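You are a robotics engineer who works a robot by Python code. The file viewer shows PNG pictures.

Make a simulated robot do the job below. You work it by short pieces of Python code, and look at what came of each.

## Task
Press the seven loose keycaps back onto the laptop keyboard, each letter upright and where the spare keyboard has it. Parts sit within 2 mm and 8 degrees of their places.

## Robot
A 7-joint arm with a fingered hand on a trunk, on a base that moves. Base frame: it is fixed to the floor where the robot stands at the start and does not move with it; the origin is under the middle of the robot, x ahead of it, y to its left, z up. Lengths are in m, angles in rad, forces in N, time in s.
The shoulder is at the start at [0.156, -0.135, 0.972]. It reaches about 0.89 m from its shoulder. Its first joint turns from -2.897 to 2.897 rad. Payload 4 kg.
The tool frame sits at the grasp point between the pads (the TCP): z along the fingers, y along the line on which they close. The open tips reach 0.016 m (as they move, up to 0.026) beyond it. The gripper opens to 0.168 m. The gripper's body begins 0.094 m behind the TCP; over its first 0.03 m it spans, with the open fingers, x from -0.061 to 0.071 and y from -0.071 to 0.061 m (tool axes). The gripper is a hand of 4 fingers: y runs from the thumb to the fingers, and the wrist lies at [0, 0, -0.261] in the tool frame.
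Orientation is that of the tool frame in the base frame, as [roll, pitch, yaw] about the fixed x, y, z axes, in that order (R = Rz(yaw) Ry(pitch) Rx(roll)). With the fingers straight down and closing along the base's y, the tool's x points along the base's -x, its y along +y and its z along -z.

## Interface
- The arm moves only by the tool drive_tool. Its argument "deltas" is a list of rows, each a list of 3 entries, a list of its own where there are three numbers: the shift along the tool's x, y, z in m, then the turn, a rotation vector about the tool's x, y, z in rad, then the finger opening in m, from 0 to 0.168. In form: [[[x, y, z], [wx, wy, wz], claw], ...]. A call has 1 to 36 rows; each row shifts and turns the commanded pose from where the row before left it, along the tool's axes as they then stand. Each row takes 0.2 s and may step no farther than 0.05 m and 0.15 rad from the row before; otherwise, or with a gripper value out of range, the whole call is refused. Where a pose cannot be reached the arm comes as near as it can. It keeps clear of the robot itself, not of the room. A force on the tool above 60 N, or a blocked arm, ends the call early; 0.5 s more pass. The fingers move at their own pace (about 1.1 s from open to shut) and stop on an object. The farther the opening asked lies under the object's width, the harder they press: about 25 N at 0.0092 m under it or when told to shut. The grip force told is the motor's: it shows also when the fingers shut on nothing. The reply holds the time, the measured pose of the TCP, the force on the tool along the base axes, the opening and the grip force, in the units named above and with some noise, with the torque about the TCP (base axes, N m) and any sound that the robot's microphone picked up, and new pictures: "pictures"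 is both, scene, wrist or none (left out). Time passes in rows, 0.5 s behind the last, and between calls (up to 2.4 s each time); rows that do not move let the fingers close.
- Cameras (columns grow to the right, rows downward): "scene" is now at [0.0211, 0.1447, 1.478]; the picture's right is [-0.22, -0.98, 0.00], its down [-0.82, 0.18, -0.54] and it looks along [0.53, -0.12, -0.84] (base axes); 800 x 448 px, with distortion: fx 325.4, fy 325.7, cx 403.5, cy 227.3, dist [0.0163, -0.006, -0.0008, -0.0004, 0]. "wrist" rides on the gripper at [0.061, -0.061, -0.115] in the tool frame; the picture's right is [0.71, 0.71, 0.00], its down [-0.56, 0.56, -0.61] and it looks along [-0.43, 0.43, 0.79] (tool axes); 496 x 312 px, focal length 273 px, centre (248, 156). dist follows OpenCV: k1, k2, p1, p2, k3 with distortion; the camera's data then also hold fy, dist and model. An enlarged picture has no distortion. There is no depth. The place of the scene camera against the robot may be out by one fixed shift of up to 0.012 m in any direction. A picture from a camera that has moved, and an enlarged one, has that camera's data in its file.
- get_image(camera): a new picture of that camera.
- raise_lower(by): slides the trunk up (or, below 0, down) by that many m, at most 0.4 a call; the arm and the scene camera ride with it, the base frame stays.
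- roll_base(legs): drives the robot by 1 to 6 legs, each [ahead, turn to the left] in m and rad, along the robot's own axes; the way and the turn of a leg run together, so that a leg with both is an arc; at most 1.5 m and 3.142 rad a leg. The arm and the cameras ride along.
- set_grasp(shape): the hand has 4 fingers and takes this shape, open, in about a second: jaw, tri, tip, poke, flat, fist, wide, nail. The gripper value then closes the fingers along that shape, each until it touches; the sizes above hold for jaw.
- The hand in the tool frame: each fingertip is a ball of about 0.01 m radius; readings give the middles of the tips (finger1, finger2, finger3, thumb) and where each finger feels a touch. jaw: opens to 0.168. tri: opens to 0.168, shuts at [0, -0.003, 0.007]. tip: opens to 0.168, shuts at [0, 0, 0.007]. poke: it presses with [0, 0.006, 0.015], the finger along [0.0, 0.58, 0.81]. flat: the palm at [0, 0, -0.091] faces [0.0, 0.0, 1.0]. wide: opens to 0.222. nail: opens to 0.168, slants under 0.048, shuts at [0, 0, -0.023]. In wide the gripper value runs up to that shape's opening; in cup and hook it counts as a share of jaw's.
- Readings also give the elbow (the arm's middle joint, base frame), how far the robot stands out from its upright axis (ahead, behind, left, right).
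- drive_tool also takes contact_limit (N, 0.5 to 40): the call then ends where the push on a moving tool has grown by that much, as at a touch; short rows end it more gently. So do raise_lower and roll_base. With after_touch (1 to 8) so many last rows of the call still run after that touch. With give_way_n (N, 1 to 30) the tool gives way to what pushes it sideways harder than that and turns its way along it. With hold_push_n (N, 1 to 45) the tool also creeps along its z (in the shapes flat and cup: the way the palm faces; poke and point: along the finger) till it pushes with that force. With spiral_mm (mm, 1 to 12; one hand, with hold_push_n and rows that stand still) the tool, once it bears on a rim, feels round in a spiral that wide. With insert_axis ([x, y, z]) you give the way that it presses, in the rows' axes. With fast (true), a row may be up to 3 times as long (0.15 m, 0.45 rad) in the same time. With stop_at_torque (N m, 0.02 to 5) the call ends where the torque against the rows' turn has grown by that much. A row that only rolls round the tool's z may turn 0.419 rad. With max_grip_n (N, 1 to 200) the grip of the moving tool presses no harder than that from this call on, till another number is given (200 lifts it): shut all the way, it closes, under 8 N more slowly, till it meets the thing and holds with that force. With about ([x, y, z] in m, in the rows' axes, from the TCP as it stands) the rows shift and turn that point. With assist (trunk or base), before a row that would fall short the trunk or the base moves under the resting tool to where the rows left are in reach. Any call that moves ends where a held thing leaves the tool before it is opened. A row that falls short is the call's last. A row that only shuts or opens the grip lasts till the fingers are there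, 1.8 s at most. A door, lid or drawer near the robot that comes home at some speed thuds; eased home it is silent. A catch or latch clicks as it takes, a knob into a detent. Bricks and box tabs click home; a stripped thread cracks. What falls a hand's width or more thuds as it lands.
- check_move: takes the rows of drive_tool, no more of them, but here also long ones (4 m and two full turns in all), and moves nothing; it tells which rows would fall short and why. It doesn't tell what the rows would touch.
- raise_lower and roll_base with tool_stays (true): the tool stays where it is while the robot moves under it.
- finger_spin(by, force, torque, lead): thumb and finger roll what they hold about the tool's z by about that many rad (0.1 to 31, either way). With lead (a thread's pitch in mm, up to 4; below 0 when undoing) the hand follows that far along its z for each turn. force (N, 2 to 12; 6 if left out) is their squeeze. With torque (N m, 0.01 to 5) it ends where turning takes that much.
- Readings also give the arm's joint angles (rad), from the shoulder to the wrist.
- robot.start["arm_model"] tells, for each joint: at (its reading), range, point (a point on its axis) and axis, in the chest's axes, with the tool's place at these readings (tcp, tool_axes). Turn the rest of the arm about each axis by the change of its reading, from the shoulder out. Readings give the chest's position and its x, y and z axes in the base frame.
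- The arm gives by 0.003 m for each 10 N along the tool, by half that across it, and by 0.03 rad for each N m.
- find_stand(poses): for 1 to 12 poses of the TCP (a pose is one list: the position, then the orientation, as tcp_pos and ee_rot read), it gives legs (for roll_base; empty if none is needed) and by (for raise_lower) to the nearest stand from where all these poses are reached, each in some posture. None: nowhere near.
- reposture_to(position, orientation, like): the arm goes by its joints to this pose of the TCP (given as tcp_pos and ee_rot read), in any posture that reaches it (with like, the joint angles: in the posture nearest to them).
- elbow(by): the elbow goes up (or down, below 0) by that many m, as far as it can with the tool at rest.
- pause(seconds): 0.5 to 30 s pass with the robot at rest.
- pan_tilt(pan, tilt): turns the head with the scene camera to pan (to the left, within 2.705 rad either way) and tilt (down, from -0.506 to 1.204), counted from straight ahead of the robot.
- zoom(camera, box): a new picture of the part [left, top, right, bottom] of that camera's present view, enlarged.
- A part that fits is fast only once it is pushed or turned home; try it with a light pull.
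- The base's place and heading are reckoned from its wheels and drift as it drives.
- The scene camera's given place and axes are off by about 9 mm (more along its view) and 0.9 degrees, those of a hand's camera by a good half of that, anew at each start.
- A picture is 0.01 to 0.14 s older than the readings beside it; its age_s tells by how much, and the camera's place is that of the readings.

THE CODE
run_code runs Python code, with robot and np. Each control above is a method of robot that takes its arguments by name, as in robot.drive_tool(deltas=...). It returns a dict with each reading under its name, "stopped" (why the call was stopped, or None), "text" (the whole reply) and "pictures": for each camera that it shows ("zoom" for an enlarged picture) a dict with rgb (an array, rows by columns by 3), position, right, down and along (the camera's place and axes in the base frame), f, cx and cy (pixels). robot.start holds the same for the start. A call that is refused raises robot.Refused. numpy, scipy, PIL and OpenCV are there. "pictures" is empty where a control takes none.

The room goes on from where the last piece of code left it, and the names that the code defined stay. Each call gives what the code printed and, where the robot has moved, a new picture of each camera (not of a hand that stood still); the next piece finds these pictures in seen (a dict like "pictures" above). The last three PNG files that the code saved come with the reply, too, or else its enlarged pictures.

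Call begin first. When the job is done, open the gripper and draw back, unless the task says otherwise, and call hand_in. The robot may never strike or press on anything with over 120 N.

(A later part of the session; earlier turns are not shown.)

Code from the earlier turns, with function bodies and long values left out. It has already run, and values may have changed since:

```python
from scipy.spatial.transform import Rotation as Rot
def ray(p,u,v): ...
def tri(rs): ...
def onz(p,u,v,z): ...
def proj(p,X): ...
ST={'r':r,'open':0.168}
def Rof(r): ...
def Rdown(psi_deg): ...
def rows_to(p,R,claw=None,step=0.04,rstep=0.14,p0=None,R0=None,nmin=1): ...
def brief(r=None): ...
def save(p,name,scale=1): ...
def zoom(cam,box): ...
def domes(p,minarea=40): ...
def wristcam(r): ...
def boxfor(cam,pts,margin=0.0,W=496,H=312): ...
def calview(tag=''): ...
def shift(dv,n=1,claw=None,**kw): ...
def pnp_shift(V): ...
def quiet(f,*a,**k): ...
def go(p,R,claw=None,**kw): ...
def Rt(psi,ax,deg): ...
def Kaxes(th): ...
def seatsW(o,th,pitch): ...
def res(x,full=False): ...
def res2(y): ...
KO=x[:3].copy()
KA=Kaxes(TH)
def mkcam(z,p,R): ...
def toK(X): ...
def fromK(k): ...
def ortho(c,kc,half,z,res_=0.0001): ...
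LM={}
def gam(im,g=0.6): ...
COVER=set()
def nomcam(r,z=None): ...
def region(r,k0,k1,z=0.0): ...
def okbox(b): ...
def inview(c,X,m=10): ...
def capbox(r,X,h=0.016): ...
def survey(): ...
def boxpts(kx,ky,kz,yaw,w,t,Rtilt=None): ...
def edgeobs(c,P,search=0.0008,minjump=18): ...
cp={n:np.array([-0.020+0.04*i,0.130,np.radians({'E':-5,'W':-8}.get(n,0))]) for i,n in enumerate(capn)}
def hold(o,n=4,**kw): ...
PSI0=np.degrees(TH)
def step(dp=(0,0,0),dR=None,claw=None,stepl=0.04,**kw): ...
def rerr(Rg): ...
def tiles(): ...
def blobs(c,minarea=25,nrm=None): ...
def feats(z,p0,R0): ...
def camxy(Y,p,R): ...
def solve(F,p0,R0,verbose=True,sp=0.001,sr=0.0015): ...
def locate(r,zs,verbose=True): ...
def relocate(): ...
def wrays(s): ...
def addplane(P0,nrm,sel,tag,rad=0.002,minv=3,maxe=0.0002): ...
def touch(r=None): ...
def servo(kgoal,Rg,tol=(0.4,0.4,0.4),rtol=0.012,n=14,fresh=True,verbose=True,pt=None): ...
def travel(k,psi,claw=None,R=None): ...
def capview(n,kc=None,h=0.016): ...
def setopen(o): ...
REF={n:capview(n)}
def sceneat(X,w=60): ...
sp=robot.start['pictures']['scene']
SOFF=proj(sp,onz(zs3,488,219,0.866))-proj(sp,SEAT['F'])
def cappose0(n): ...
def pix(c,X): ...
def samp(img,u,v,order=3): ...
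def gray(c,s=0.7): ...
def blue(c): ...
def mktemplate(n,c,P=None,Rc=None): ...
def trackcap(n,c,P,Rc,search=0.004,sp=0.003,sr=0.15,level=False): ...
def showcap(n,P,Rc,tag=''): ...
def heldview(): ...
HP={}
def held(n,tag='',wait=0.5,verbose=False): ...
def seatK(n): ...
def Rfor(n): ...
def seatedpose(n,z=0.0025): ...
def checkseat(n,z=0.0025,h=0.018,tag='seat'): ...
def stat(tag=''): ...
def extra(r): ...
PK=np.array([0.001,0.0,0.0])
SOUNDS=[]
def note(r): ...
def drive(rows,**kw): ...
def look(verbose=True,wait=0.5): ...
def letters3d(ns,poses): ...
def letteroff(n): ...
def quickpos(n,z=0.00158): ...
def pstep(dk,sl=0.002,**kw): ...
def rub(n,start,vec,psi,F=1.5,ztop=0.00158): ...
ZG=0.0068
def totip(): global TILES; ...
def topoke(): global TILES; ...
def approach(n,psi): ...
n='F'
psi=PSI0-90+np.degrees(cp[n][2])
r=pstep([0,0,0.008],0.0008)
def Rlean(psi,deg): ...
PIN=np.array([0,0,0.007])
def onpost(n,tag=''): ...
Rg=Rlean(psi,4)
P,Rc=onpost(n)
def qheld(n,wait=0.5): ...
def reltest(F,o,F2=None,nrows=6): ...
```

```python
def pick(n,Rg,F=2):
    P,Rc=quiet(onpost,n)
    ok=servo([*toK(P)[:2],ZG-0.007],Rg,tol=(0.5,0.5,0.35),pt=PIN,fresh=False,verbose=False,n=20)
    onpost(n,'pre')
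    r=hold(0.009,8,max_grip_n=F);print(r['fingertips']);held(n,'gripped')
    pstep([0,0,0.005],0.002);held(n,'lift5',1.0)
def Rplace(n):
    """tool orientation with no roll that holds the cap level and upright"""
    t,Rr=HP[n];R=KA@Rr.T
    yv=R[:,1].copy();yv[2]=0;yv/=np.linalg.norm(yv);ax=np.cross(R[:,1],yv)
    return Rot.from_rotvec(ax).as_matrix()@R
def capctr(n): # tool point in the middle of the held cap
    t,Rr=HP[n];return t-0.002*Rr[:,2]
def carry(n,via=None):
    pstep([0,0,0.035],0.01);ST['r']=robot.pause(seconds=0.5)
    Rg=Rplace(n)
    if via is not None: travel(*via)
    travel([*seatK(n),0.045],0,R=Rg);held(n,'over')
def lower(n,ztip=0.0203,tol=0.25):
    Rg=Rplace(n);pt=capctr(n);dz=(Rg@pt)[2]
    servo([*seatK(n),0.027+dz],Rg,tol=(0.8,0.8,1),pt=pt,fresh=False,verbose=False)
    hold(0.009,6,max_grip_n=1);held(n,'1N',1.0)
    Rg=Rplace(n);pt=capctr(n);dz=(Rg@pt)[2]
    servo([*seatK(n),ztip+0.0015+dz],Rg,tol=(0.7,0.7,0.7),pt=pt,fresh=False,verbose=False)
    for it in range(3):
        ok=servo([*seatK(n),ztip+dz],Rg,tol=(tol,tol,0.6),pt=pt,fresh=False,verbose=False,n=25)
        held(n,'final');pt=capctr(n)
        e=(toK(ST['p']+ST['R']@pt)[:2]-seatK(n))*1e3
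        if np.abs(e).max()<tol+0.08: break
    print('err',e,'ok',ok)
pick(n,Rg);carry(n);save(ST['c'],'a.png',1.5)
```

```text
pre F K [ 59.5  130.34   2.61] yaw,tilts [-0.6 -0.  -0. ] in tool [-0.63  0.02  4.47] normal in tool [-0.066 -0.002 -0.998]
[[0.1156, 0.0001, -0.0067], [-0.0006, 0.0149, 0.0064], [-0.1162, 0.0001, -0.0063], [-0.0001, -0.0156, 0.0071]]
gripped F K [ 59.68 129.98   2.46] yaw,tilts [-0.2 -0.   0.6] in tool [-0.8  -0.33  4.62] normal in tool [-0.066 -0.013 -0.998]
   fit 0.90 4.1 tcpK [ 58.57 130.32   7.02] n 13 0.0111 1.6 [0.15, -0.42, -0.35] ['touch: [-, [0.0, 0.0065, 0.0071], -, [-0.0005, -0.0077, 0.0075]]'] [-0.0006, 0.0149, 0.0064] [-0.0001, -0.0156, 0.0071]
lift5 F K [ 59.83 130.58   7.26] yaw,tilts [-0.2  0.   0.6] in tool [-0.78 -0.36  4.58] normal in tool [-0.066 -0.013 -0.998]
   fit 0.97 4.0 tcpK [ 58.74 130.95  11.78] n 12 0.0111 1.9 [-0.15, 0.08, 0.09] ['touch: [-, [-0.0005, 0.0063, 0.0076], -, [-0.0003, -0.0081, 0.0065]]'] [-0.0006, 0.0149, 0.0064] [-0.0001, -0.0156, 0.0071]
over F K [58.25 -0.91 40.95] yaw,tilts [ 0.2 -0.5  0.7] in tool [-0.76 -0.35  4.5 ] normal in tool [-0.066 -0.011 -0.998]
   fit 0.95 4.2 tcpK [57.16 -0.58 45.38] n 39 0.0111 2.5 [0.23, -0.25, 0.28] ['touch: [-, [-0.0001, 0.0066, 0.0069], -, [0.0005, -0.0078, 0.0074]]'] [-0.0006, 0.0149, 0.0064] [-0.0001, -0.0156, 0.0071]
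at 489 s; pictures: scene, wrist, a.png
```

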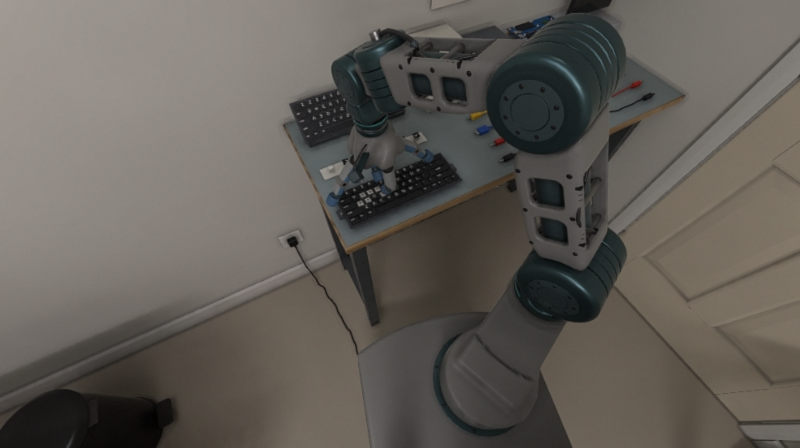

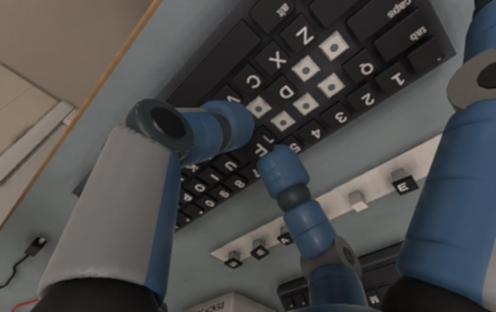

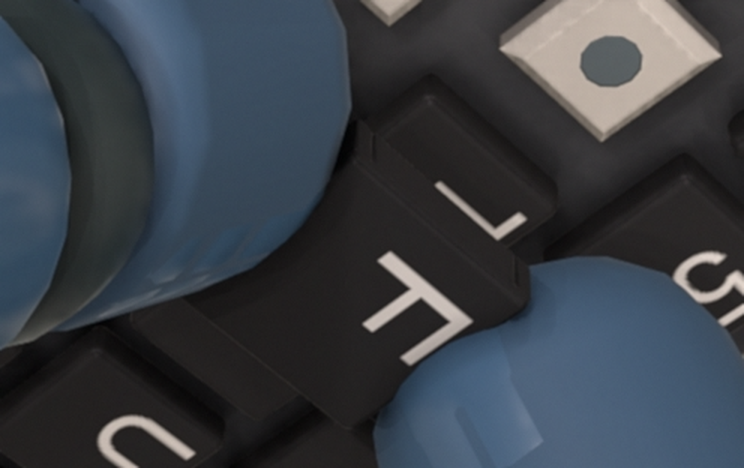

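```python
lower(n);save(ST['c'],'a.png',1.5)
```

```text
1N F K [57.74  0.53 23.21] yaw,tilts [-0.5  0.1 -2.6] in tool [-0.83  0.01  4.63] normal in tool [-0.064  0.044 -0.997]
   fit 0.85 4.3 tcpK [56.62  0.53 27.78] n 38 0.0117 1.2 [0.13, -0.05, -0.07] ['touch: [-, [0.0003, 0.008, 0.0073], -, [-0.0001, -0.008, 0.0072]]'] [0.0, 0.0158, 0.0076] [-0.0003, -0.0164, 0.0064]
final F K [57.16 -0.09 15.74] yaw,tilts [-0.   0.1 -2.6] in tool [-0.83  0.    4.63] normal in tool [-0.064  0.044 -0.997]
   fit 0.97 4.4 tcpK [56.04 -0.09 20.3 ] n 34 0.0117 1.4 [0.08, 0.18, -0.07] ['touch: [-, [-0.0001, 0.0082, 0.0069], -, [-0.0003, -0.0079, 0.0075]]'] [0.0, 0.0158, 0.0076] [-0.0003, -0.0164, 0.0064]
err [ 0.1541 -0.183 ] ok True
at 500 s; pictures: scene, wrist, a.png
```

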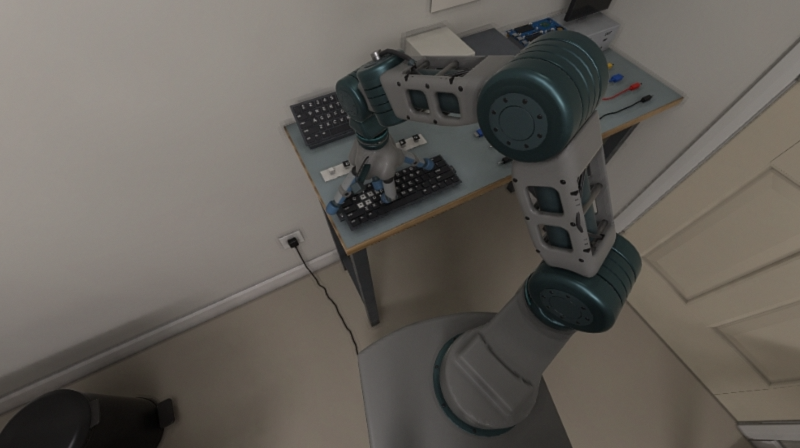

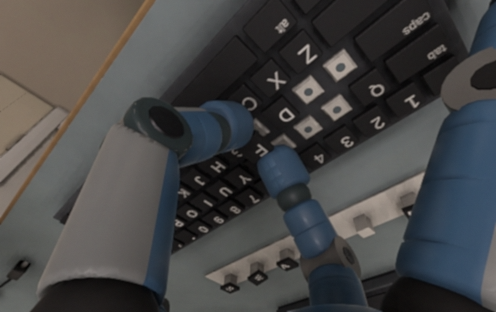

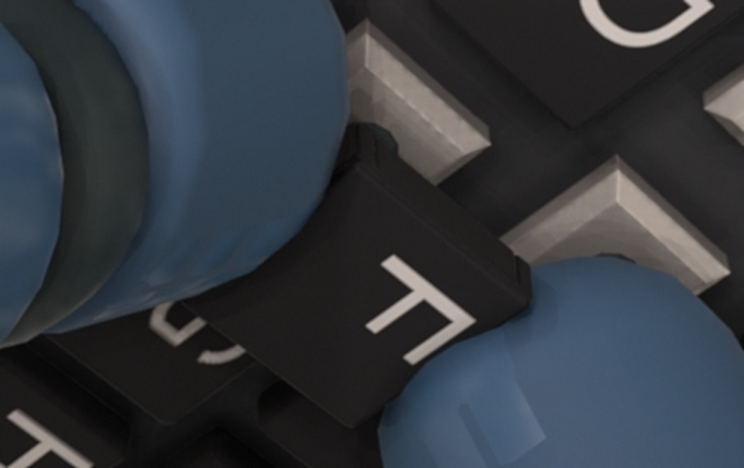

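```python
def release(n):
    r=hold(0.0165,8);print(r['opening'],r['grasp_force'],r['fingertips'],touch())
    COVER.add(n);look(False);c,P,Rc=checkseat(n);save(gam(c['rgb']),'a.png',1.5);return P,Rc
P,Rc=release(n)
```

```text
0.0173 0.1 [[0.1239, 0.0008, -0.0117], [-0.0001, 0.0167, 0.0069], [-0.1233, 0.0006, -0.0128], [0.0, -0.018, 0.0066]] []
seat F off [-2.84 -3.72  3.3 ] yaw,tilts [ 0.2 -7.8  9.7] fit 0.75 4.6
at 503 s; pictures: scene, wrist, a.png
```

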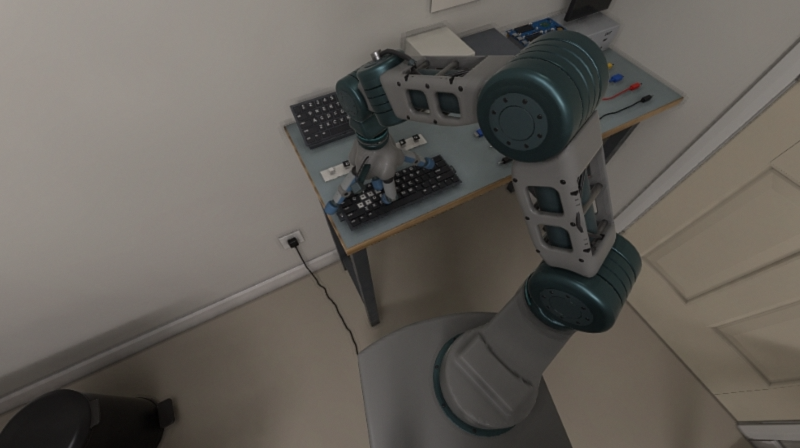

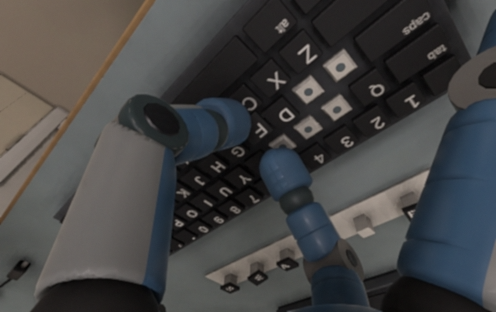

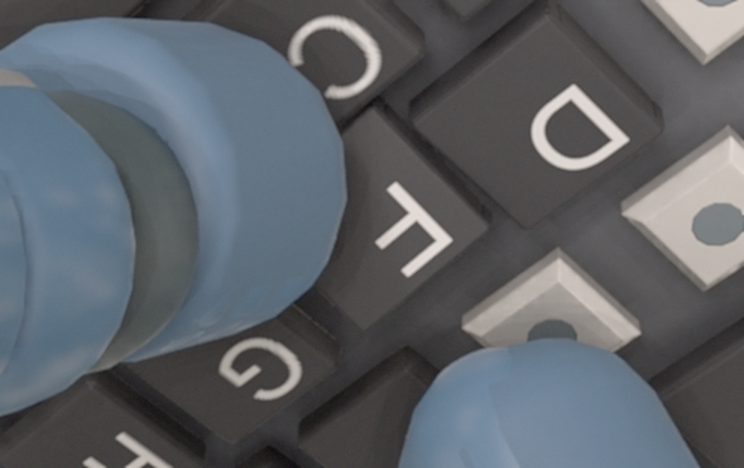

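```python
def slide(n,P,Rc,psi=None,over=0.0012):
    psi=PSI0-90 if psi is None else psi
    k=toK(P);off=k[:2]-seatK(n);L_=np.linalg.norm(off);u=off/L_;nz=KA.T@Rc[:,2]
    st=k[:2]+u*0.0015;ztop=k[2]-(nz[:2]@(u*0.0015))/nz[2]
    servo([*st,ztop+0.0225],Rdown(psi),tol=(0.8,0.8,1),pt=PK,verbose=False,fresh=False)
    servo([*st,ztop+0.0185],Rdown(psi),tol=(0.9,0.9,0.8),pt=PK,verbose=False,fresh=False,n=5)
    def press(F):
        for i in range(8):
            if ST['r']['mean force'][2]>F: break
            pstep([0,0,-0.0006]);look(False,0.6)
    press(1.2);stat('down')
    goal=toK(ST['p']+ST['R']@PK)[:2]-off-u*over
    N=int(np.ceil((L_+over)/0.0016))
    for i in range(N):
        d=(goal-toK(ST['p']+ST['R']@PK)[:2])/(N-i);Fz=ST['r']['mean force'][2]
        pstep([*d,np.clip((Fz-2.2)*0.0003,-0.0006,0.0006)],0.0005);look(False,0.6);stat('drag');press(1.0)
    stat('end')
    pstep([0,0,0.005]);pstep([0,0,0.034],0.01);look(False)
def inspect(n):
    c,P,Rc=checkseat(n);quickpos(n);save(gam(c['rgb']),'a.png',1.5);return P,Rc
pstep([0,0,0.038],0.01);topoke();look(False);P,Rc=inspect(n)
slide(n,P,Rc);P,Rc=inspect(n)
```

```text
seat F off [-3.3  -4.2   4.57] yaw,tilts [-0.3 -8.4  8.3] fit 0.82 4.6
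F letter-based offset [-2.109 -2.929]
down tipK [52.55 -5.51 20.71] F(K) [ 0.07 -0.75  2.14] ['touch: [-, -, -, [-0.0067, 0.0002, 0.0178]]'] [-0.0006, 0.0002, 0.007] n 23
drag tipK [52.78 -4.2  21.12] F(K) [-0.91 -1.36  3.5 ] ['touch: [-, -, -, [-0.0058, -0.0017, 0.0178]]'] [0.0004, -0.0008, 0.0066] n 22
drag tipK [55.33 -3.73 19.17] F(K) [ 0.05 -0.11  0.13] [] [-0.0005, 0.0001, 0.0069] n 21
  EXTRA 524.8 ['heard: snap']
drag tipK [54.4  -1.21 18.88] F(K) [-1.05 -0.47  2.71] ['touch: [-, -, -, [-0.0003, -0.0014, 0.0179]]'] [-0.0005, 0.0001, 0.0069] n 22
drag tipK [56.41 -0.79 18.5 ] F(K) [-0.5  -0.51  2.62] ['touch: [-, -, -, [0.0014, 0.0004, 0.0187]]'] [-0.0005, 0.0001, 0.0069] n 23
drag tipK [56.37 -0.74 18.65] F(K) [0.05 0.36 0.79] ['touch: [-, -, -, [0.0009, 0.0004, 0.0183]]'] [-0.0005, 0.0001, 0.0069] n 23
end tipK [56.36 -0.7  18.47] F(K) [0.24 0.54 1.71] ['touch: [-, -, -, [0.0011, -0.0004, 0.018]]'] [-0.0006, 0.0005, 0.0057] n 23
seat F off [-0.53 -0.76  3.02] yaw,tilts [-0.3 -0.1 -0.5] fit 0.93 6.3
F letter-based offset [-0.02  -0.159]
at 533 s; pictures: scene, wrist, a.png
```

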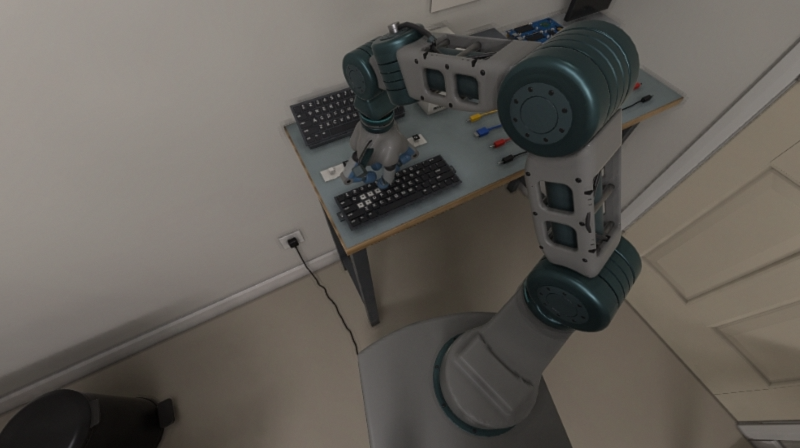

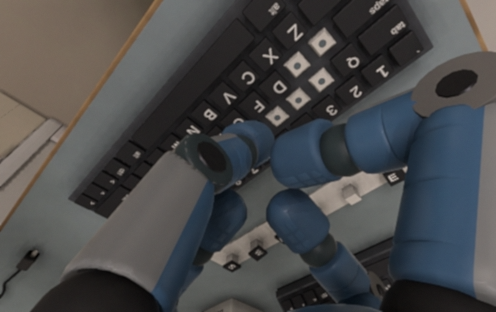

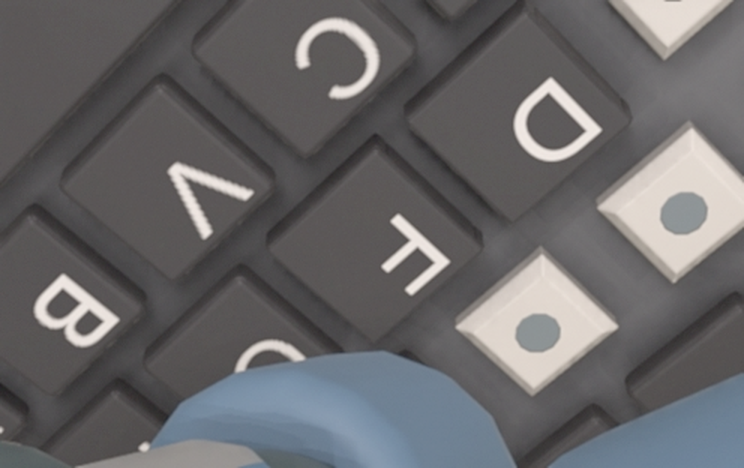

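```python
def addlm(n):
    o=quickpos(n);LM['seat'+n]=(fromK([*(seatK(n)+letteroff(n)+o*1e-3),0.00158]),0)
addlm('F')
for nm,uv in dict(yel=(468,120),yel2=(481,116),blue=(474,134),red=(490,147),blk=(499,163),stripFR=(427,141)).items():
    print(nm,np.round(toK(onz(sp,uv[0]-SOFF[0],uv[1]-SOFF[1],KO[2]-0.012))*1e3))
def approach(n,psi,lean):
    Rg=Rlean(psi,lean)
    travel([*cp[n][:2],0.06],psi,R=Rg)
    servo([*cp[n][:2],0.021],Rg,tol=(0.8,0.8,1),pt=PIN,verbose=False)
    servo([*cp[n][:2],0.007],Rg,tol=(0.9,0.9,1),pt=PIN,fresh=False,verbose=False)
    ok=servo([*cp[n][:2],ZG-0.007],Rg,tol=(0.5,0.5,0.35),pt=PIN,fresh=False,n=20,verbose=False)
    REF[n]=heldview();mktemplate(n,REF[n])
    P,Rc,s1,s2=trackcap(n,heldview(),*cappose0(n));showcap(n,P,Rc,'before');print(ok,s1,s2,'n',ST['n'],ST['sd'],touch())
    HP[n]=(ST['R'].T@(P-ST['p']),ST['R'].T@Rc);save(REF[n],'a.png',1.5);return Rg
n='E';psi=PSI0+90+np.degrees(cp[n][2])
travel([0.03,0.04,0.075],15);totip()
Rg=approach(n,psi,3.5);brief()
```

```text
F letter-based offset [-0.021 -0.161]
yel [390. 133. -12.]
yel2 [433. 130. -12.]
blue [373.  78. -12.]
red [382.  18. -12.]
blk [369. -39. -12.]
stripFR [246. 115. -12.]
open 0.0217 0.1 [0.0, 0.0199, 0.0066] [-0.0004, -0.02, 0.0061]
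before E K [ 19.97 130.27   2.5 ] yaw,tilts [174.6  -0.   -0. ] in tool [ 0.23 -0.02  4.57] normal in tool [ 0.062 -0.005 -0.998]
True 0.9685747306943797 0.49649079952046526 n 11 [0.0469 0.0301 0.0828] []
t 552.5 p [0.5989, 0.1524, 0.8734] rot [-3.136, -0.062, -1.398] psi 99.92 F [0.1, 0.2, -0.7] open 0.0217 gf 0.1 q [0.613, -1.218, 0.742, 1.251, 0.15, 1.166, -2.845]
at 553 s; pictures: scene, wrist, a.png
```

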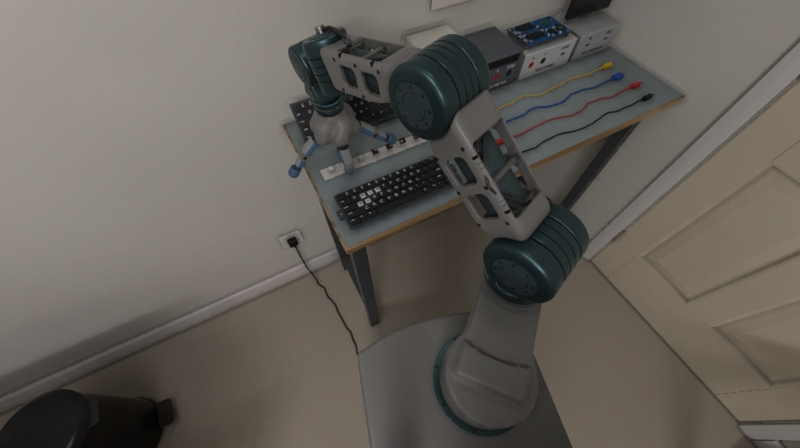

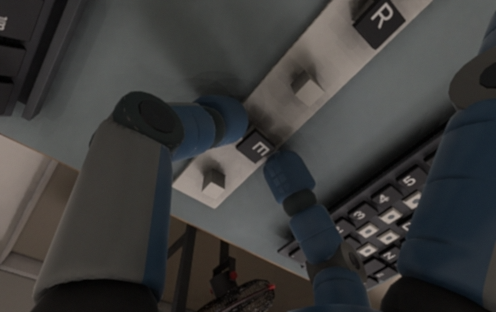

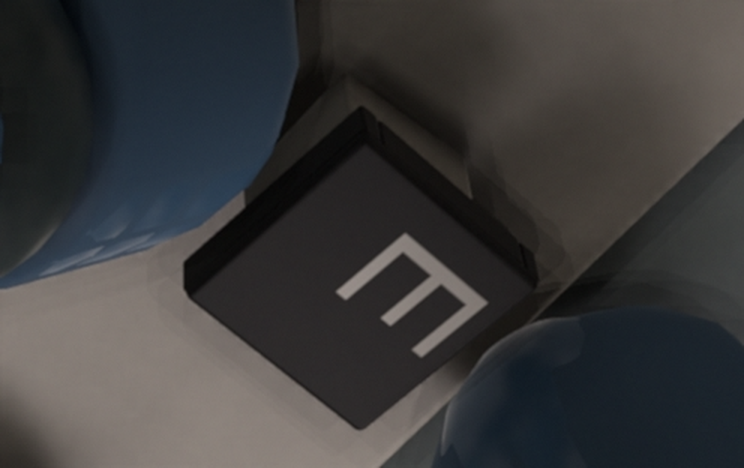

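```python
LM.pop('cap'+n,None)
pick(n,Rg);save(ST['c'],'a.png',1.5)
```

```text
pre E K [ 19.95 130.33   2.56] yaw,tilts [174.7  -0.    0. ] in tool [ 0.21 -0.02  4.55] normal in tool [ 0.062 -0.005 -0.998]
[[0.1188, -0.0002, -0.0079], [0.0006, 0.0159, 0.007], [-0.1171, 0.0001, -0.0063], [0.0, -0.0154, 0.0066]]
gripped E K [ 19.82 129.42   2.7 ] yaw,tilts [174.5   0.1  -0.1] in tool [0.17 0.89 4.4 ] normal in tool [ 0.063 -0.007 -0.998]
   fit 0.86 7.0 tcpK [ 19.46 130.33   7.09] n 9 0.0121 1.9 [0.13, 0.23, 0.11] ['touch: [-, [-0.0001, 0.0079, 0.0072], -, [0.0, -0.0072, 0.0071]]'] [0.0006, 0.0159, 0.007] [0.0, -0.0154, 0.0066]
lift5 E K [ 19.7  129.33   7.54] yaw,tilts [174.5   0.   -0.1] in tool [0.19 0.88 4.37] normal in tool [ 0.063 -0.007 -0.998]
   fit 0.95 7.0 tcpK [ 19.31 130.23  11.9 ] n 11 0.0121 2.4 [0.11, 0.25, 0.05] ['touch: [-, [0.0002, 0.0071, 0.0071], -, [-0.0007, -0.0066, 0.0068]]'] [0.0006, 0.0159, 0.007] [0.0, -0.0154, 0.0066]
at 558 s; pictures: scene, wrist, a.png
```

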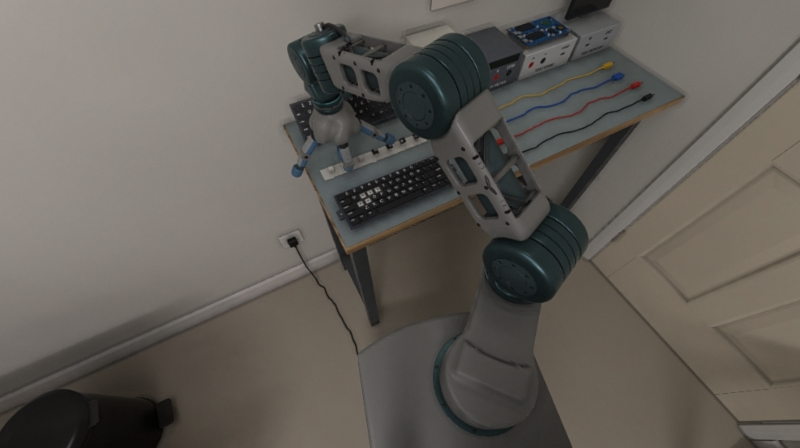

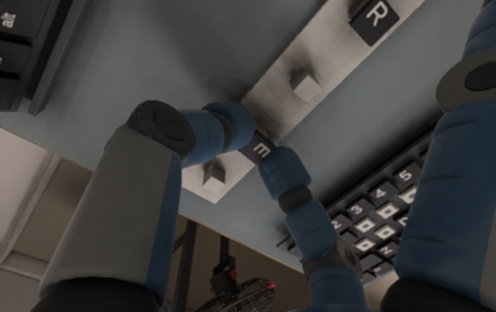

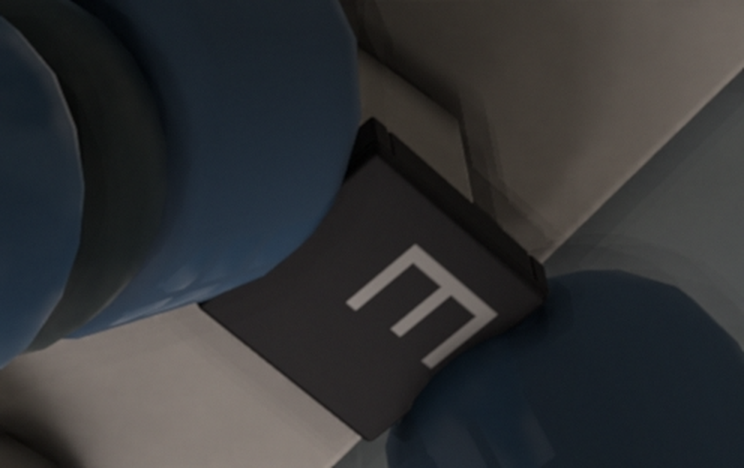

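```python
carry(n,via=([0.03,0.04,0.06],15))
def lower(n,ztip=0.0203,tol=0.25,F=None):
    Rg=Rplace(n);pt=capctr(n);dz=(Rg@pt)[2]
    servo([*seatK(n),0.027+dz],Rg,tol=(0.8,0.8,1),pt=pt,fresh=False,verbose=False)
    if F: hold(0.009,6,max_grip_n=F)
    held(n,'27',1.0)
    Rg=Rplace(n);pt=capctr(n);dz=(Rg@pt)[2]
    servo([*seatK(n),ztip+0.0015+dz],Rg,tol=(0.7,0.7,0.7),pt=pt,fresh=False,verbose=False)
    for it in range(3):
        ok=servo([*seatK(n),ztip+dz],Rg,tol=(tol,tol,0.6),pt=pt,fresh=False,verbose=False,n=25)
        held(n,'final');pt=capctr(n)
        e=(toK(ST['p']+ST['R']@pt)[:2]-seatK(n))*1e3
        if np.abs(e).max()<tol+0.08: break
    print('err',e,'ok',ok)
lower(n);save(ST['c'],'a.png',1.5)
```

```text
over E K [32.7  20.37 39.97] yaw,tilts [ 0.  -0.2  1.2] in tool [0.11 0.99 4.55] normal in tool [ 0.063 -0.018 -0.998]
   fit 0.95 5.4 tcpK [33.08 19.36 44.5 ] n 22 0.0121 1.8 [-0.23, -0.09, -0.65] ['touch: [-, [0.0001, 0.0081, 0.0069], -, [0.0003, -0.0077, 0.0065]]'] [0.0006, 0.0159, 0.007] [0.0, -0.0154, 0.0066]
27 E K [32.76 19.74 23.05] yaw,tilts [ 0.1 -0.2  1.2] in tool [0.13 0.97 4.49] normal in tool [ 0.062 -0.017 -0.998]
   fit 0.96 5.2 tcpK [33.16 18.75 27.52] n 24 0.0121 2.0 [0.03, -0.15, 0.09] ['touch: [-, [0.0003, 0.0082, 0.0069], -, [-0.0006, -0.0074, 0.0071]]'] [0.0006, 0.0159, 0.007] [0.0, -0.0154, 0.0066]
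final E K [33.23 18.9  15.93] yaw,tilts [ 0.1 -0.2  1.2] in tool [0.12 0.98 4.51] normal in tool [ 0.063 -0.017 -0.998]
   fit 0.96 5.3 tcpK [33.63 17.91 20.42] n 26 0.0121 1.9 [-0.46, -0.23, -0.31] ['touch: [-, [-0.0001, 0.0076, 0.0077], -, [0.0007, -0.0068, 0.0075]]'] [0.0006, 0.0159, 0.007] [0.0, -0.0154, 0.0066]
err [-0.012  -0.0567] ok True
at 574 s; pictures: scene, wrist, a.png
```

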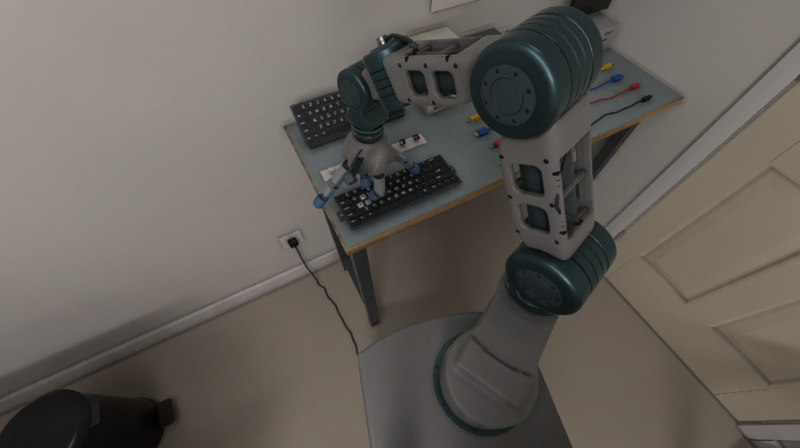

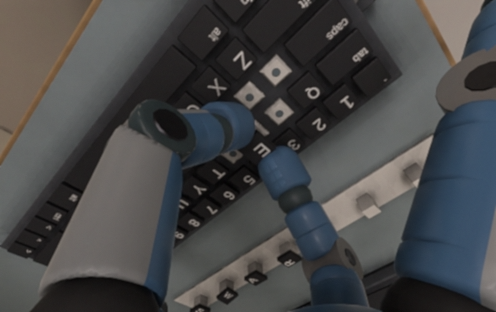

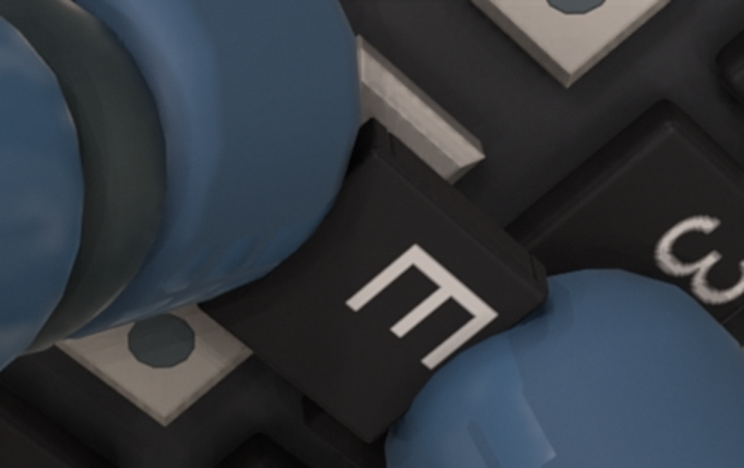

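```python
def recentre(n,ztip=0.0203,tol=0.25):
    Rg=Rplace(n);pt=capctr(n);dz=(Rg@pt)[2]
    for it in range(3):
        ok=servo([*seatK(n),ztip+dz],Rg,tol=(tol,tol,0.6),pt=pt,fresh=False,verbose=False,n=25)
        held(n,'final');pt=capctr(n)
        e=(toK(ST['p']+ST['R']@pt)[:2]-seatK(n))*1e3
        if np.abs(e).max()<tol+0.08: break
    print('err',e,'ok',ok)
hold(0.009,6,max_grip_n=1);held(n,'1N',1.5)
recentre(n);save(ST['c'],'a.png',1.5)
```

```text
1N E K [33.21 18.81 15.98] yaw,tilts [ 0.1 -0.1 -0.9] in tool [0.15 0.88 4.47] normal in tool [ 0.061  0.018 -0.998]
   fit 0.96 5.0 tcpK [33.63 17.92 20.43] n 27 0.0127 1.4 [-0.07, 0.23, -0.05] ['touch: [-, [-0.0004, 0.0073, 0.0075], -, [0.0006, -0.0069, 0.0069]]'] [0.0006, 0.0159, 0.007] [0.0, -0.0154, 0.0066]
final E K [33.21 18.81 15.97] yaw,tilts [ 0.1 -0.2 -0.9] in tool [0.14 0.89 4.48] normal in tool [ 0.062  0.018 -0.998]
   fit 0.96 5.0 tcpK [33.62 17.91 20.43] n 27 0.0127 0.5 [0.01, -0.11, -0.28] ['touch: [-, [-0.0003, 0.0082, 0.0065], -, [-0.0007, -0.0071, 0.0069]]'] [0.0006, 0.0159, 0.007] [0.0, -0.0154, 0.0066]
err [-0.0316 -0.2193] ok True
at 577 s; pictures: scene, wrist, a.png
```

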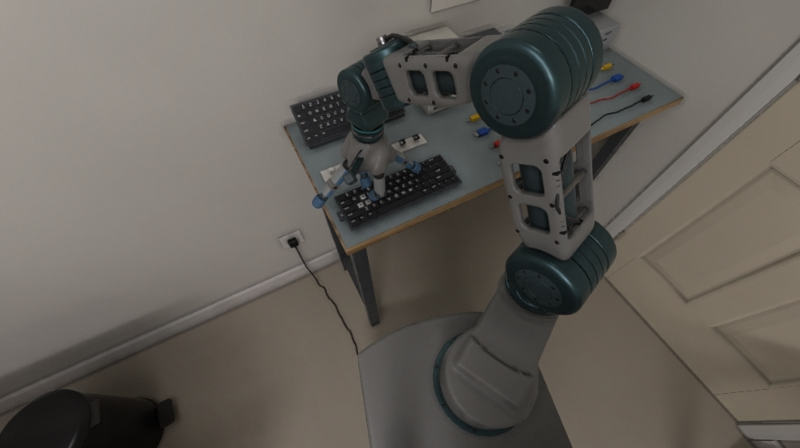

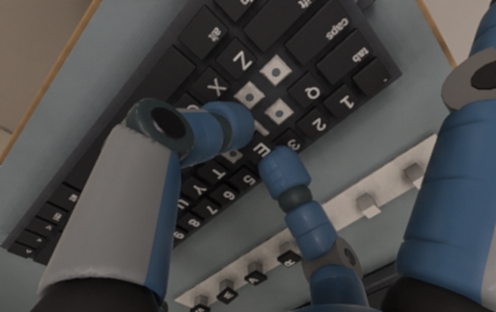

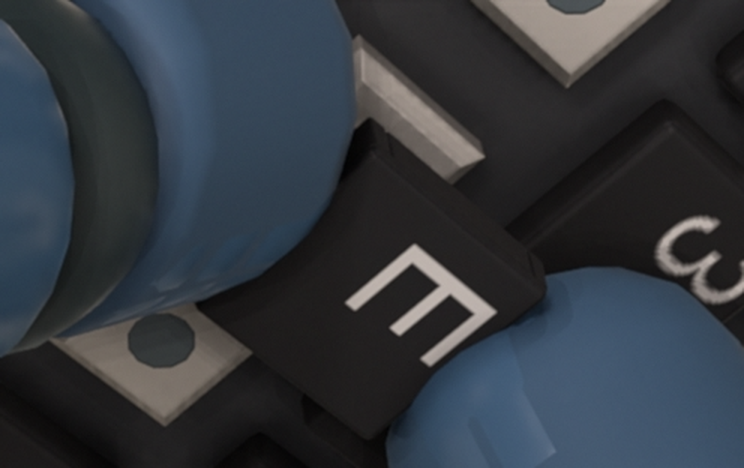

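```python
def recentre(n,ztip=0.0203,tol=0.25,k=0.55):
    Rg=Rplace(n)
    def aim():
        pt=capctr(n).copy();pt[1]*=1-k;return pt
    pt=aim();dz=(Rg@pt)[2]
    for it in range(3):
        ok=servo([*seatK(n),ztip+dz],Rg,tol=(tol,tol,0.6),pt=pt,fresh=False,verbose=False,n=25)
        held(n,'final');pt=aim()
        e=(toK(ST['p']+ST['R']@pt)[:2]-seatK(n))*1e3
        if np.abs(e).max()<tol+0.08: break
    print('err',e,'ok',ok);return np.abs(e).max()<tol+0.1 and ok
def release(n,o=0.0175):
    r=hold(o,8);print(r['opening'],r['grasp_force'],r['fingertips'],touch())
    COVER.add(n);look(False);c,P,Rc=checkseat(n);save(gam(c['rgb']),'a.png',1.5);return P,Rc
if recentre(n): P,Rc=release(n)
```

```text
final E K [33.12 19.12 15.17] yaw,tilts [ 0.1 -0.1 -0.9] in tool [0.14 0.88 4.48] normal in tool [ 0.061  0.018 -0.998]
   fit 0.96 5.0 tcpK [33.53 18.23 19.64] n 26 0.0127 0.7 [-0.17, 0.4, -0.48] ['touch: [-, [0.0008, 0.0078, 0.0077], -, [-0.0003, -0.0072, 0.0069]]'] [0.0006, 0.0159, 0.007] [0.0, -0.0154, 0.0066]
final E K [32.98 19.29 15.6 ] yaw,tilts [ 0.1 -0.1 -0.9] in tool [0.14 0.88 4.48] normal in tool [ 0.061  0.018 -0.998]
   fit 0.96 5.0 tcpK [33.39 18.4  20.06] n 25 0.0127 1.3 [-0.05, 0.13, -0.24] ['touch: [-, [0.0002, 0.0084, 0.0061], -, [0.0005, -0.0062, 0.0073]]'] [0.0006, 0.0159, 0.007] [0.0, -0.0154, 0.0066]
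err [-0.2618 -0.2048] ok True
0.0164 0.1 [[0.1247, 0.0001, -0.0111], [0.0001, 0.0195, 0.0063], [-0.124, 0.0002, -0.0121], [0.0005, -0.0178, 0.0063]] []
seat E off [0.16 0.35 0.62] yaw,tilts [0.2 0.1 0.9] fit 0.83 11.7
at 609 s; pictures: scene, wrist, a.png
```

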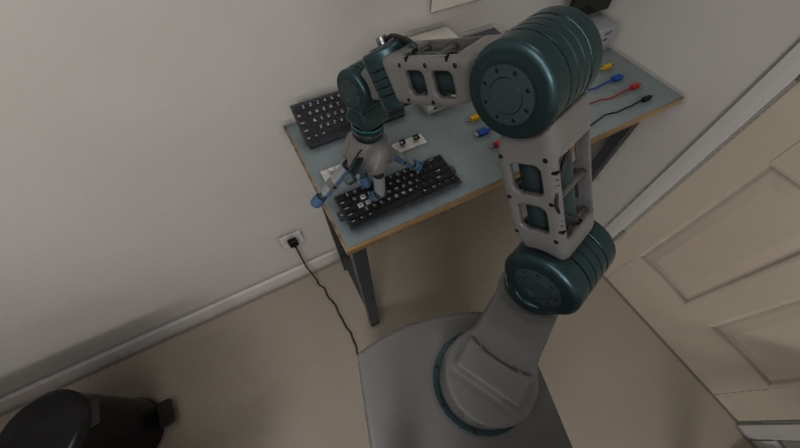

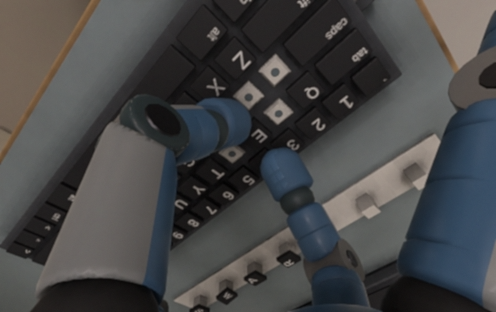

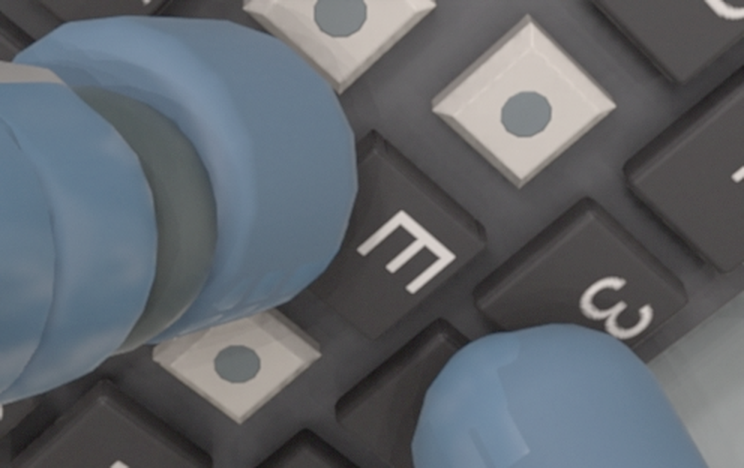

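```python
def presshome(n,psi=None,Fmin=5,Fmax=10):
    psi=PSI0-90 if psi is None else psi;n0=len(SOUNDS)
    servo([*seatK(n),0.024],Rdown(psi),tol=(0.8,0.8,1),pt=PK,fresh=False,verbose=False)
    pstep([0,0,0.0198-toK(ST['p'])[2]],0.001);look(False)
    for i in range(14):
        Fz=ST['r']['mean force'][2]
        if Fz>Fmax or (len(SOUNDS)>n0 and Fz>Fmin): break
        pstep([0,0,-0.0007],0.0004);look(False,0.6);stat('press')
    pstep([0,0,0.007]);pstep([0,0,0.034],0.01);look(False);return SOUNDS[n0:]
pstep([0,0,0.038],0.01);topoke();look(False);P,Rc=inspect(n)
print(presshome(n));P,Rc=inspect(n)
```

```text
seat E off [-0.31 -0.32  2.1 ] yaw,tilts [ 0.2  0.1 -0. ] fit 0.92 7.8
E letter-based offset [-0.264 -0.056]
  EXTRA 617.4 ['heard: snap']
press tipK [32.22 18.44 18.61] F(K) [0.23 0.31 0.81] ['touch: [-, -, -, [-0.0005, -0.0003, 0.0185]]'] [0.0, 0.0007, 0.0071] n 22
press tipK [32.21 18.59 18.65] F(K) [-0.06  0.1   3.02] ['touch: [-, -, -, [0.0001, 0.0003, 0.0182]]'] [0.0, -0.0008, 0.0069] n 23
press tipK [32.2  18.61 18.2 ] F(K) [ 0.13 -0.17  5.72] ['touch: [-, -, -, [-0.0008, 0.0, 0.0162]]'] [-0.0001, -0.0001, 0.0063] n 22
[(617.4, ['heard: snap'])]
seat E off [-0.3  -0.11  2.16] yaw,tilts [ 0.2  0.1 -0. ] fit 0.88 7.7
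E letter-based offset [-0.198  0.162]
at 623 s; pictures: scene, wrist, a.png
```

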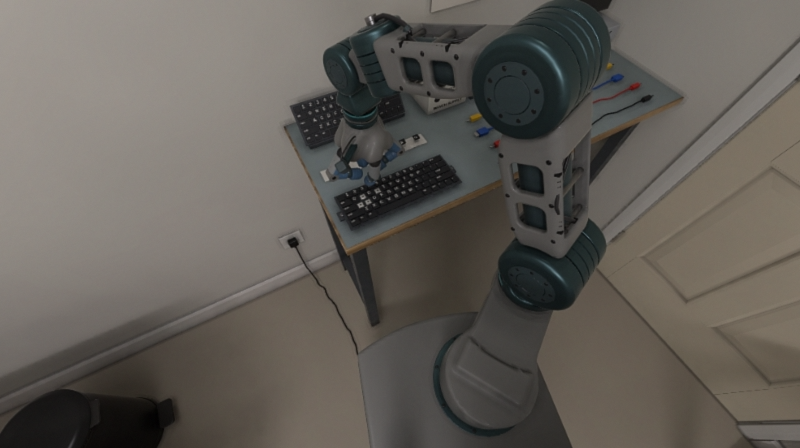

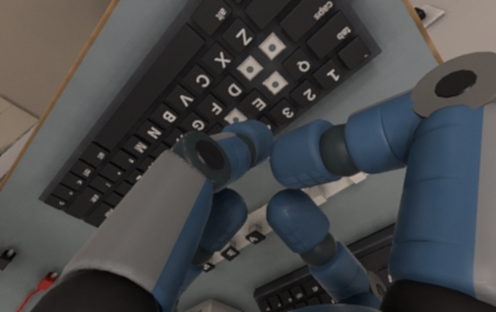

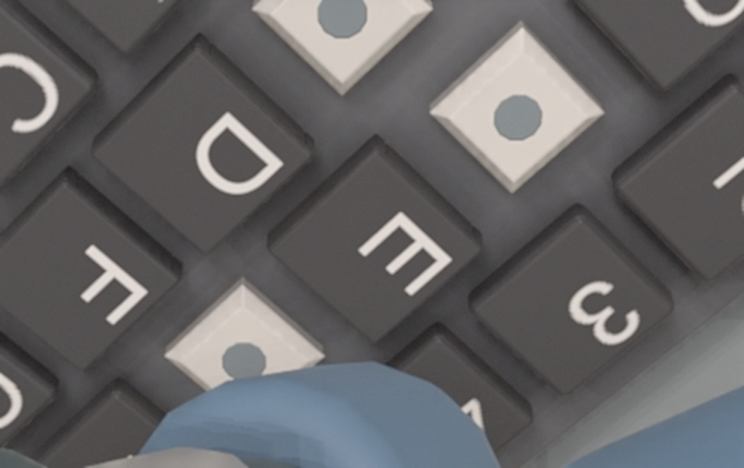

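```python
addlm('E')
n='A';psi=PSI0+90+np.degrees(cp[n][2])
travel([0.07,0.04,0.075],15);totip()
Rg=approach(n,psi,-2);brief()
```

```text
E letter-based offset [-0.197  0.163]
open 0.0221 0.1 [-0.0006, 0.0211, 0.0062] [0.0002, -0.0203, 0.0068]
before A K [139.51 129.75   2.52] yaw,tilts [180.  -0.   0.] in tool [-0.24  0.06  4.33] normal in tool [-0.033  0.004 -0.999]
True 0.9725433216360139 0.4396056359700479 n 20 [0.0316 0.0193 0.0466] []
t 644.6 p [0.6307, 0.0361, 0.8732] rot [3.138, 0.033, -1.312] psi 104.83 F [0.3, -0.5, 0.2] open 0.0221 gf 0.1 q [0.887, -1.196, 0.815, 1.126, -0.091, 1.201, -3.007]
at 645 s; pictures: scene, wrist, a.png
```

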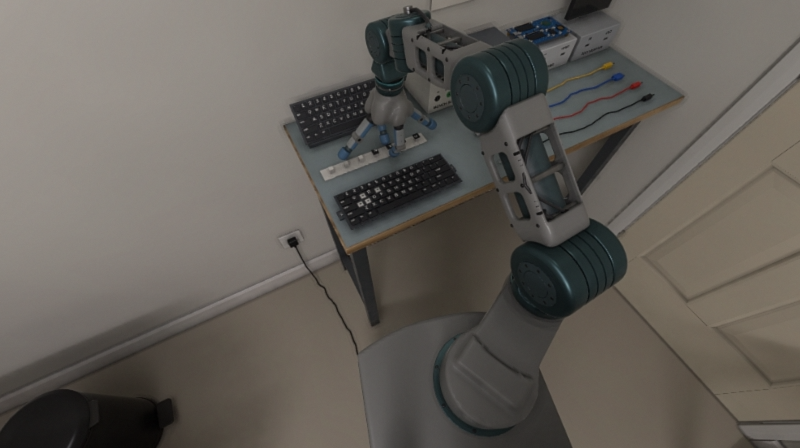

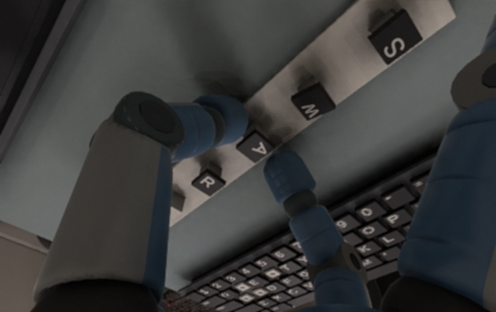

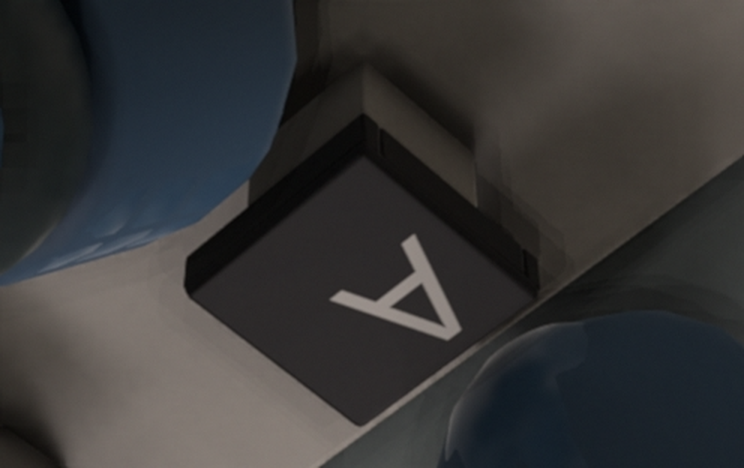

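```python
for m in 'RAWS': cp[m]=cp[m]-np.array([0.0001,-0.00013,0])
mktemplate(n,REF[n])
LM.pop('cap'+n,None)
pick(n,Rg);save(ST['c'],'a.png',1.5)
```

```text
pre A K [139.42 129.89   2.54] yaw,tilts [180.  -0.   0.] in tool [-0.33 -0.07  4.33] normal in tool [-0.033  0.004 -0.999]
[[0.1186, 0.0, -0.0079], [-0.0006, 0.0175, 0.0073], [-0.12, -0.0002, -0.0093], [-0.0004, -0.0144, 0.0075]]
gripped A K [139.24 128.74   2.34] yaw,tilts [179.5   0.    0.9] in tool [-0.5   1.17  4.55] normal in tool [-0.032  0.02  -0.999]
   fit 0.93 5.2 tcpK [139.9  129.93   6.87] n 20 0.0116 1.9 [0.08, 0.21, -0.11] ['touch: [-, [0.0002, 0.008, 0.0072], -, [0.0002, -0.0069, 0.0074]]'] [-0.0006, 0.0175, 0.0073] [-0.0004, -0.0144, 0.0075]
lift5 A K [139.82 128.34   7.09] yaw,tilts [179.3   1.1   0.1] in tool [-0.5   0.9   4.71] normal in tool [-0.014  0.005 -1.   ]
   fit 0.83 5.8 tcpK [140.47 129.25  11.78] n 23 0.0111 1.9 [0.23, -0.18, -0.03] ['touch: [-, [-0.0003, 0.0069, 0.0077], -, [0.0002, -0.0075, 0.0067]]'] [0.0003, 0.0151, 0.0068] [-0.0004, -0.0144, 0.0075]
at 650 s; pictures: scene, wrist, a.png
```

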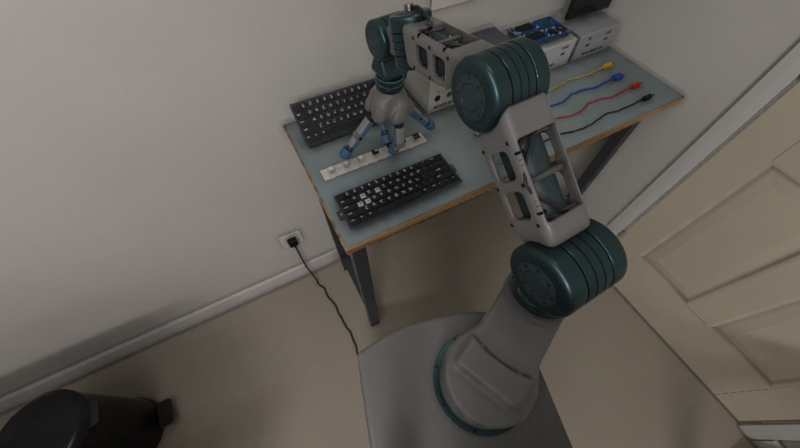

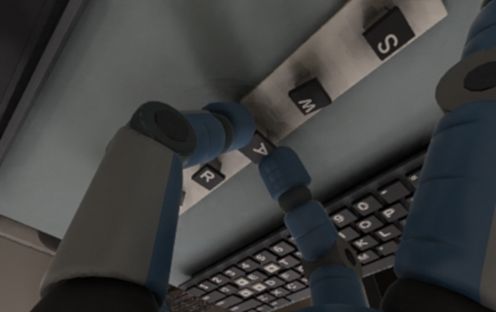

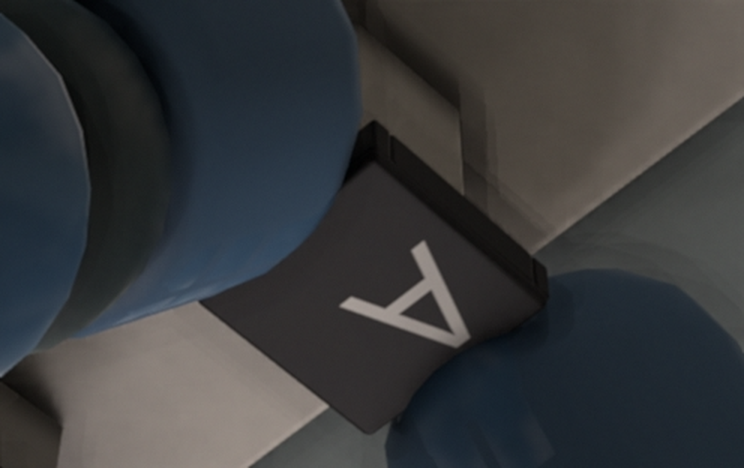

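```python
carry(n,via=([0.04,0.03,0.06],15))
def descend(n):
    Rg=Rplace(n);pt=capctr(n);dz=(Rg@pt)[2]
    servo([*seatK(n),0.027+dz],Rg,tol=(0.8,0.8,1),pt=pt,fresh=False,verbose=False)
    hold(0.009,6,max_grip_n=1);held(n,'27',1.0)
    Rg=Rplace(n);pt=capctr(n);dz=(Rg@pt)[2]
    servo([*seatK(n),0.0218+dz],Rg,tol=(0.7,0.7,0.7),pt=pt,fresh=False,verbose=False)
    return recentre(n,tol=0.3)
ok=descend(n);save(ST['c'],'a.png',1.5)
```

```text
over A K [ 0.58  0.2  42.  ] yaw,tilts [0.6 0.  0.9] in tool [-0.51  0.94  4.71] normal in tool [-0.018 -0.018 -1.   ]
   fit 0.95 4.4 tcpK [-0.01 -0.73 46.7 ] n 27 0.0111 1.7 [-0.34, -0.08, 0.03] ['touch: [-, [0.0002, 0.0074, 0.0073], -, [-0.0001, -0.0064, 0.0078]]'] [0.0003, 0.0151, 0.0068] [-0.0004, -0.0144, 0.0075]
27 A K [ 0.45  1.08 22.84] yaw,tilts [ 0.1  0.1 -0.5] in tool [-0.52  1.68  4.71] normal in tool [-0.019  0.007 -1.   ]
   fit 0.92 4.3 tcpK [-0.16 -0.6  27.53] n 25 0.0113 1.2 [0.2, -0.11, 0.18] ['touch: [-, [0.0007, 0.0088, 0.0075], -, [-0.0004, -0.0057, 0.0066]]'] [0.0003, 0.0167, 0.0071] [-0.0008, -0.0139, 0.007]
final A K [-0.21  1.21 16.  ] yaw,tilts [ 0.2  0.1 -0.6] in tool [-0.51  1.68  4.69] normal in tool [-0.019  0.008 -1.   ]
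   fit 0.97 4.2 tcpK [-0.8  -0.46 20.68] n 20 0.0113 1.0 [0.16, -0.55, 0.21] ['touch: [-, [0.0001, 0.0085, 0.0064], -, [-0.0005, -0.0063, 0.0069]]'] [0.0003, 0.0167, 0.0071] [-0.0008, -0.0139, 0.007]
err [-0.2098  0.2778] ok True
at 668 s; pictures: scene, wrist, a.png
```

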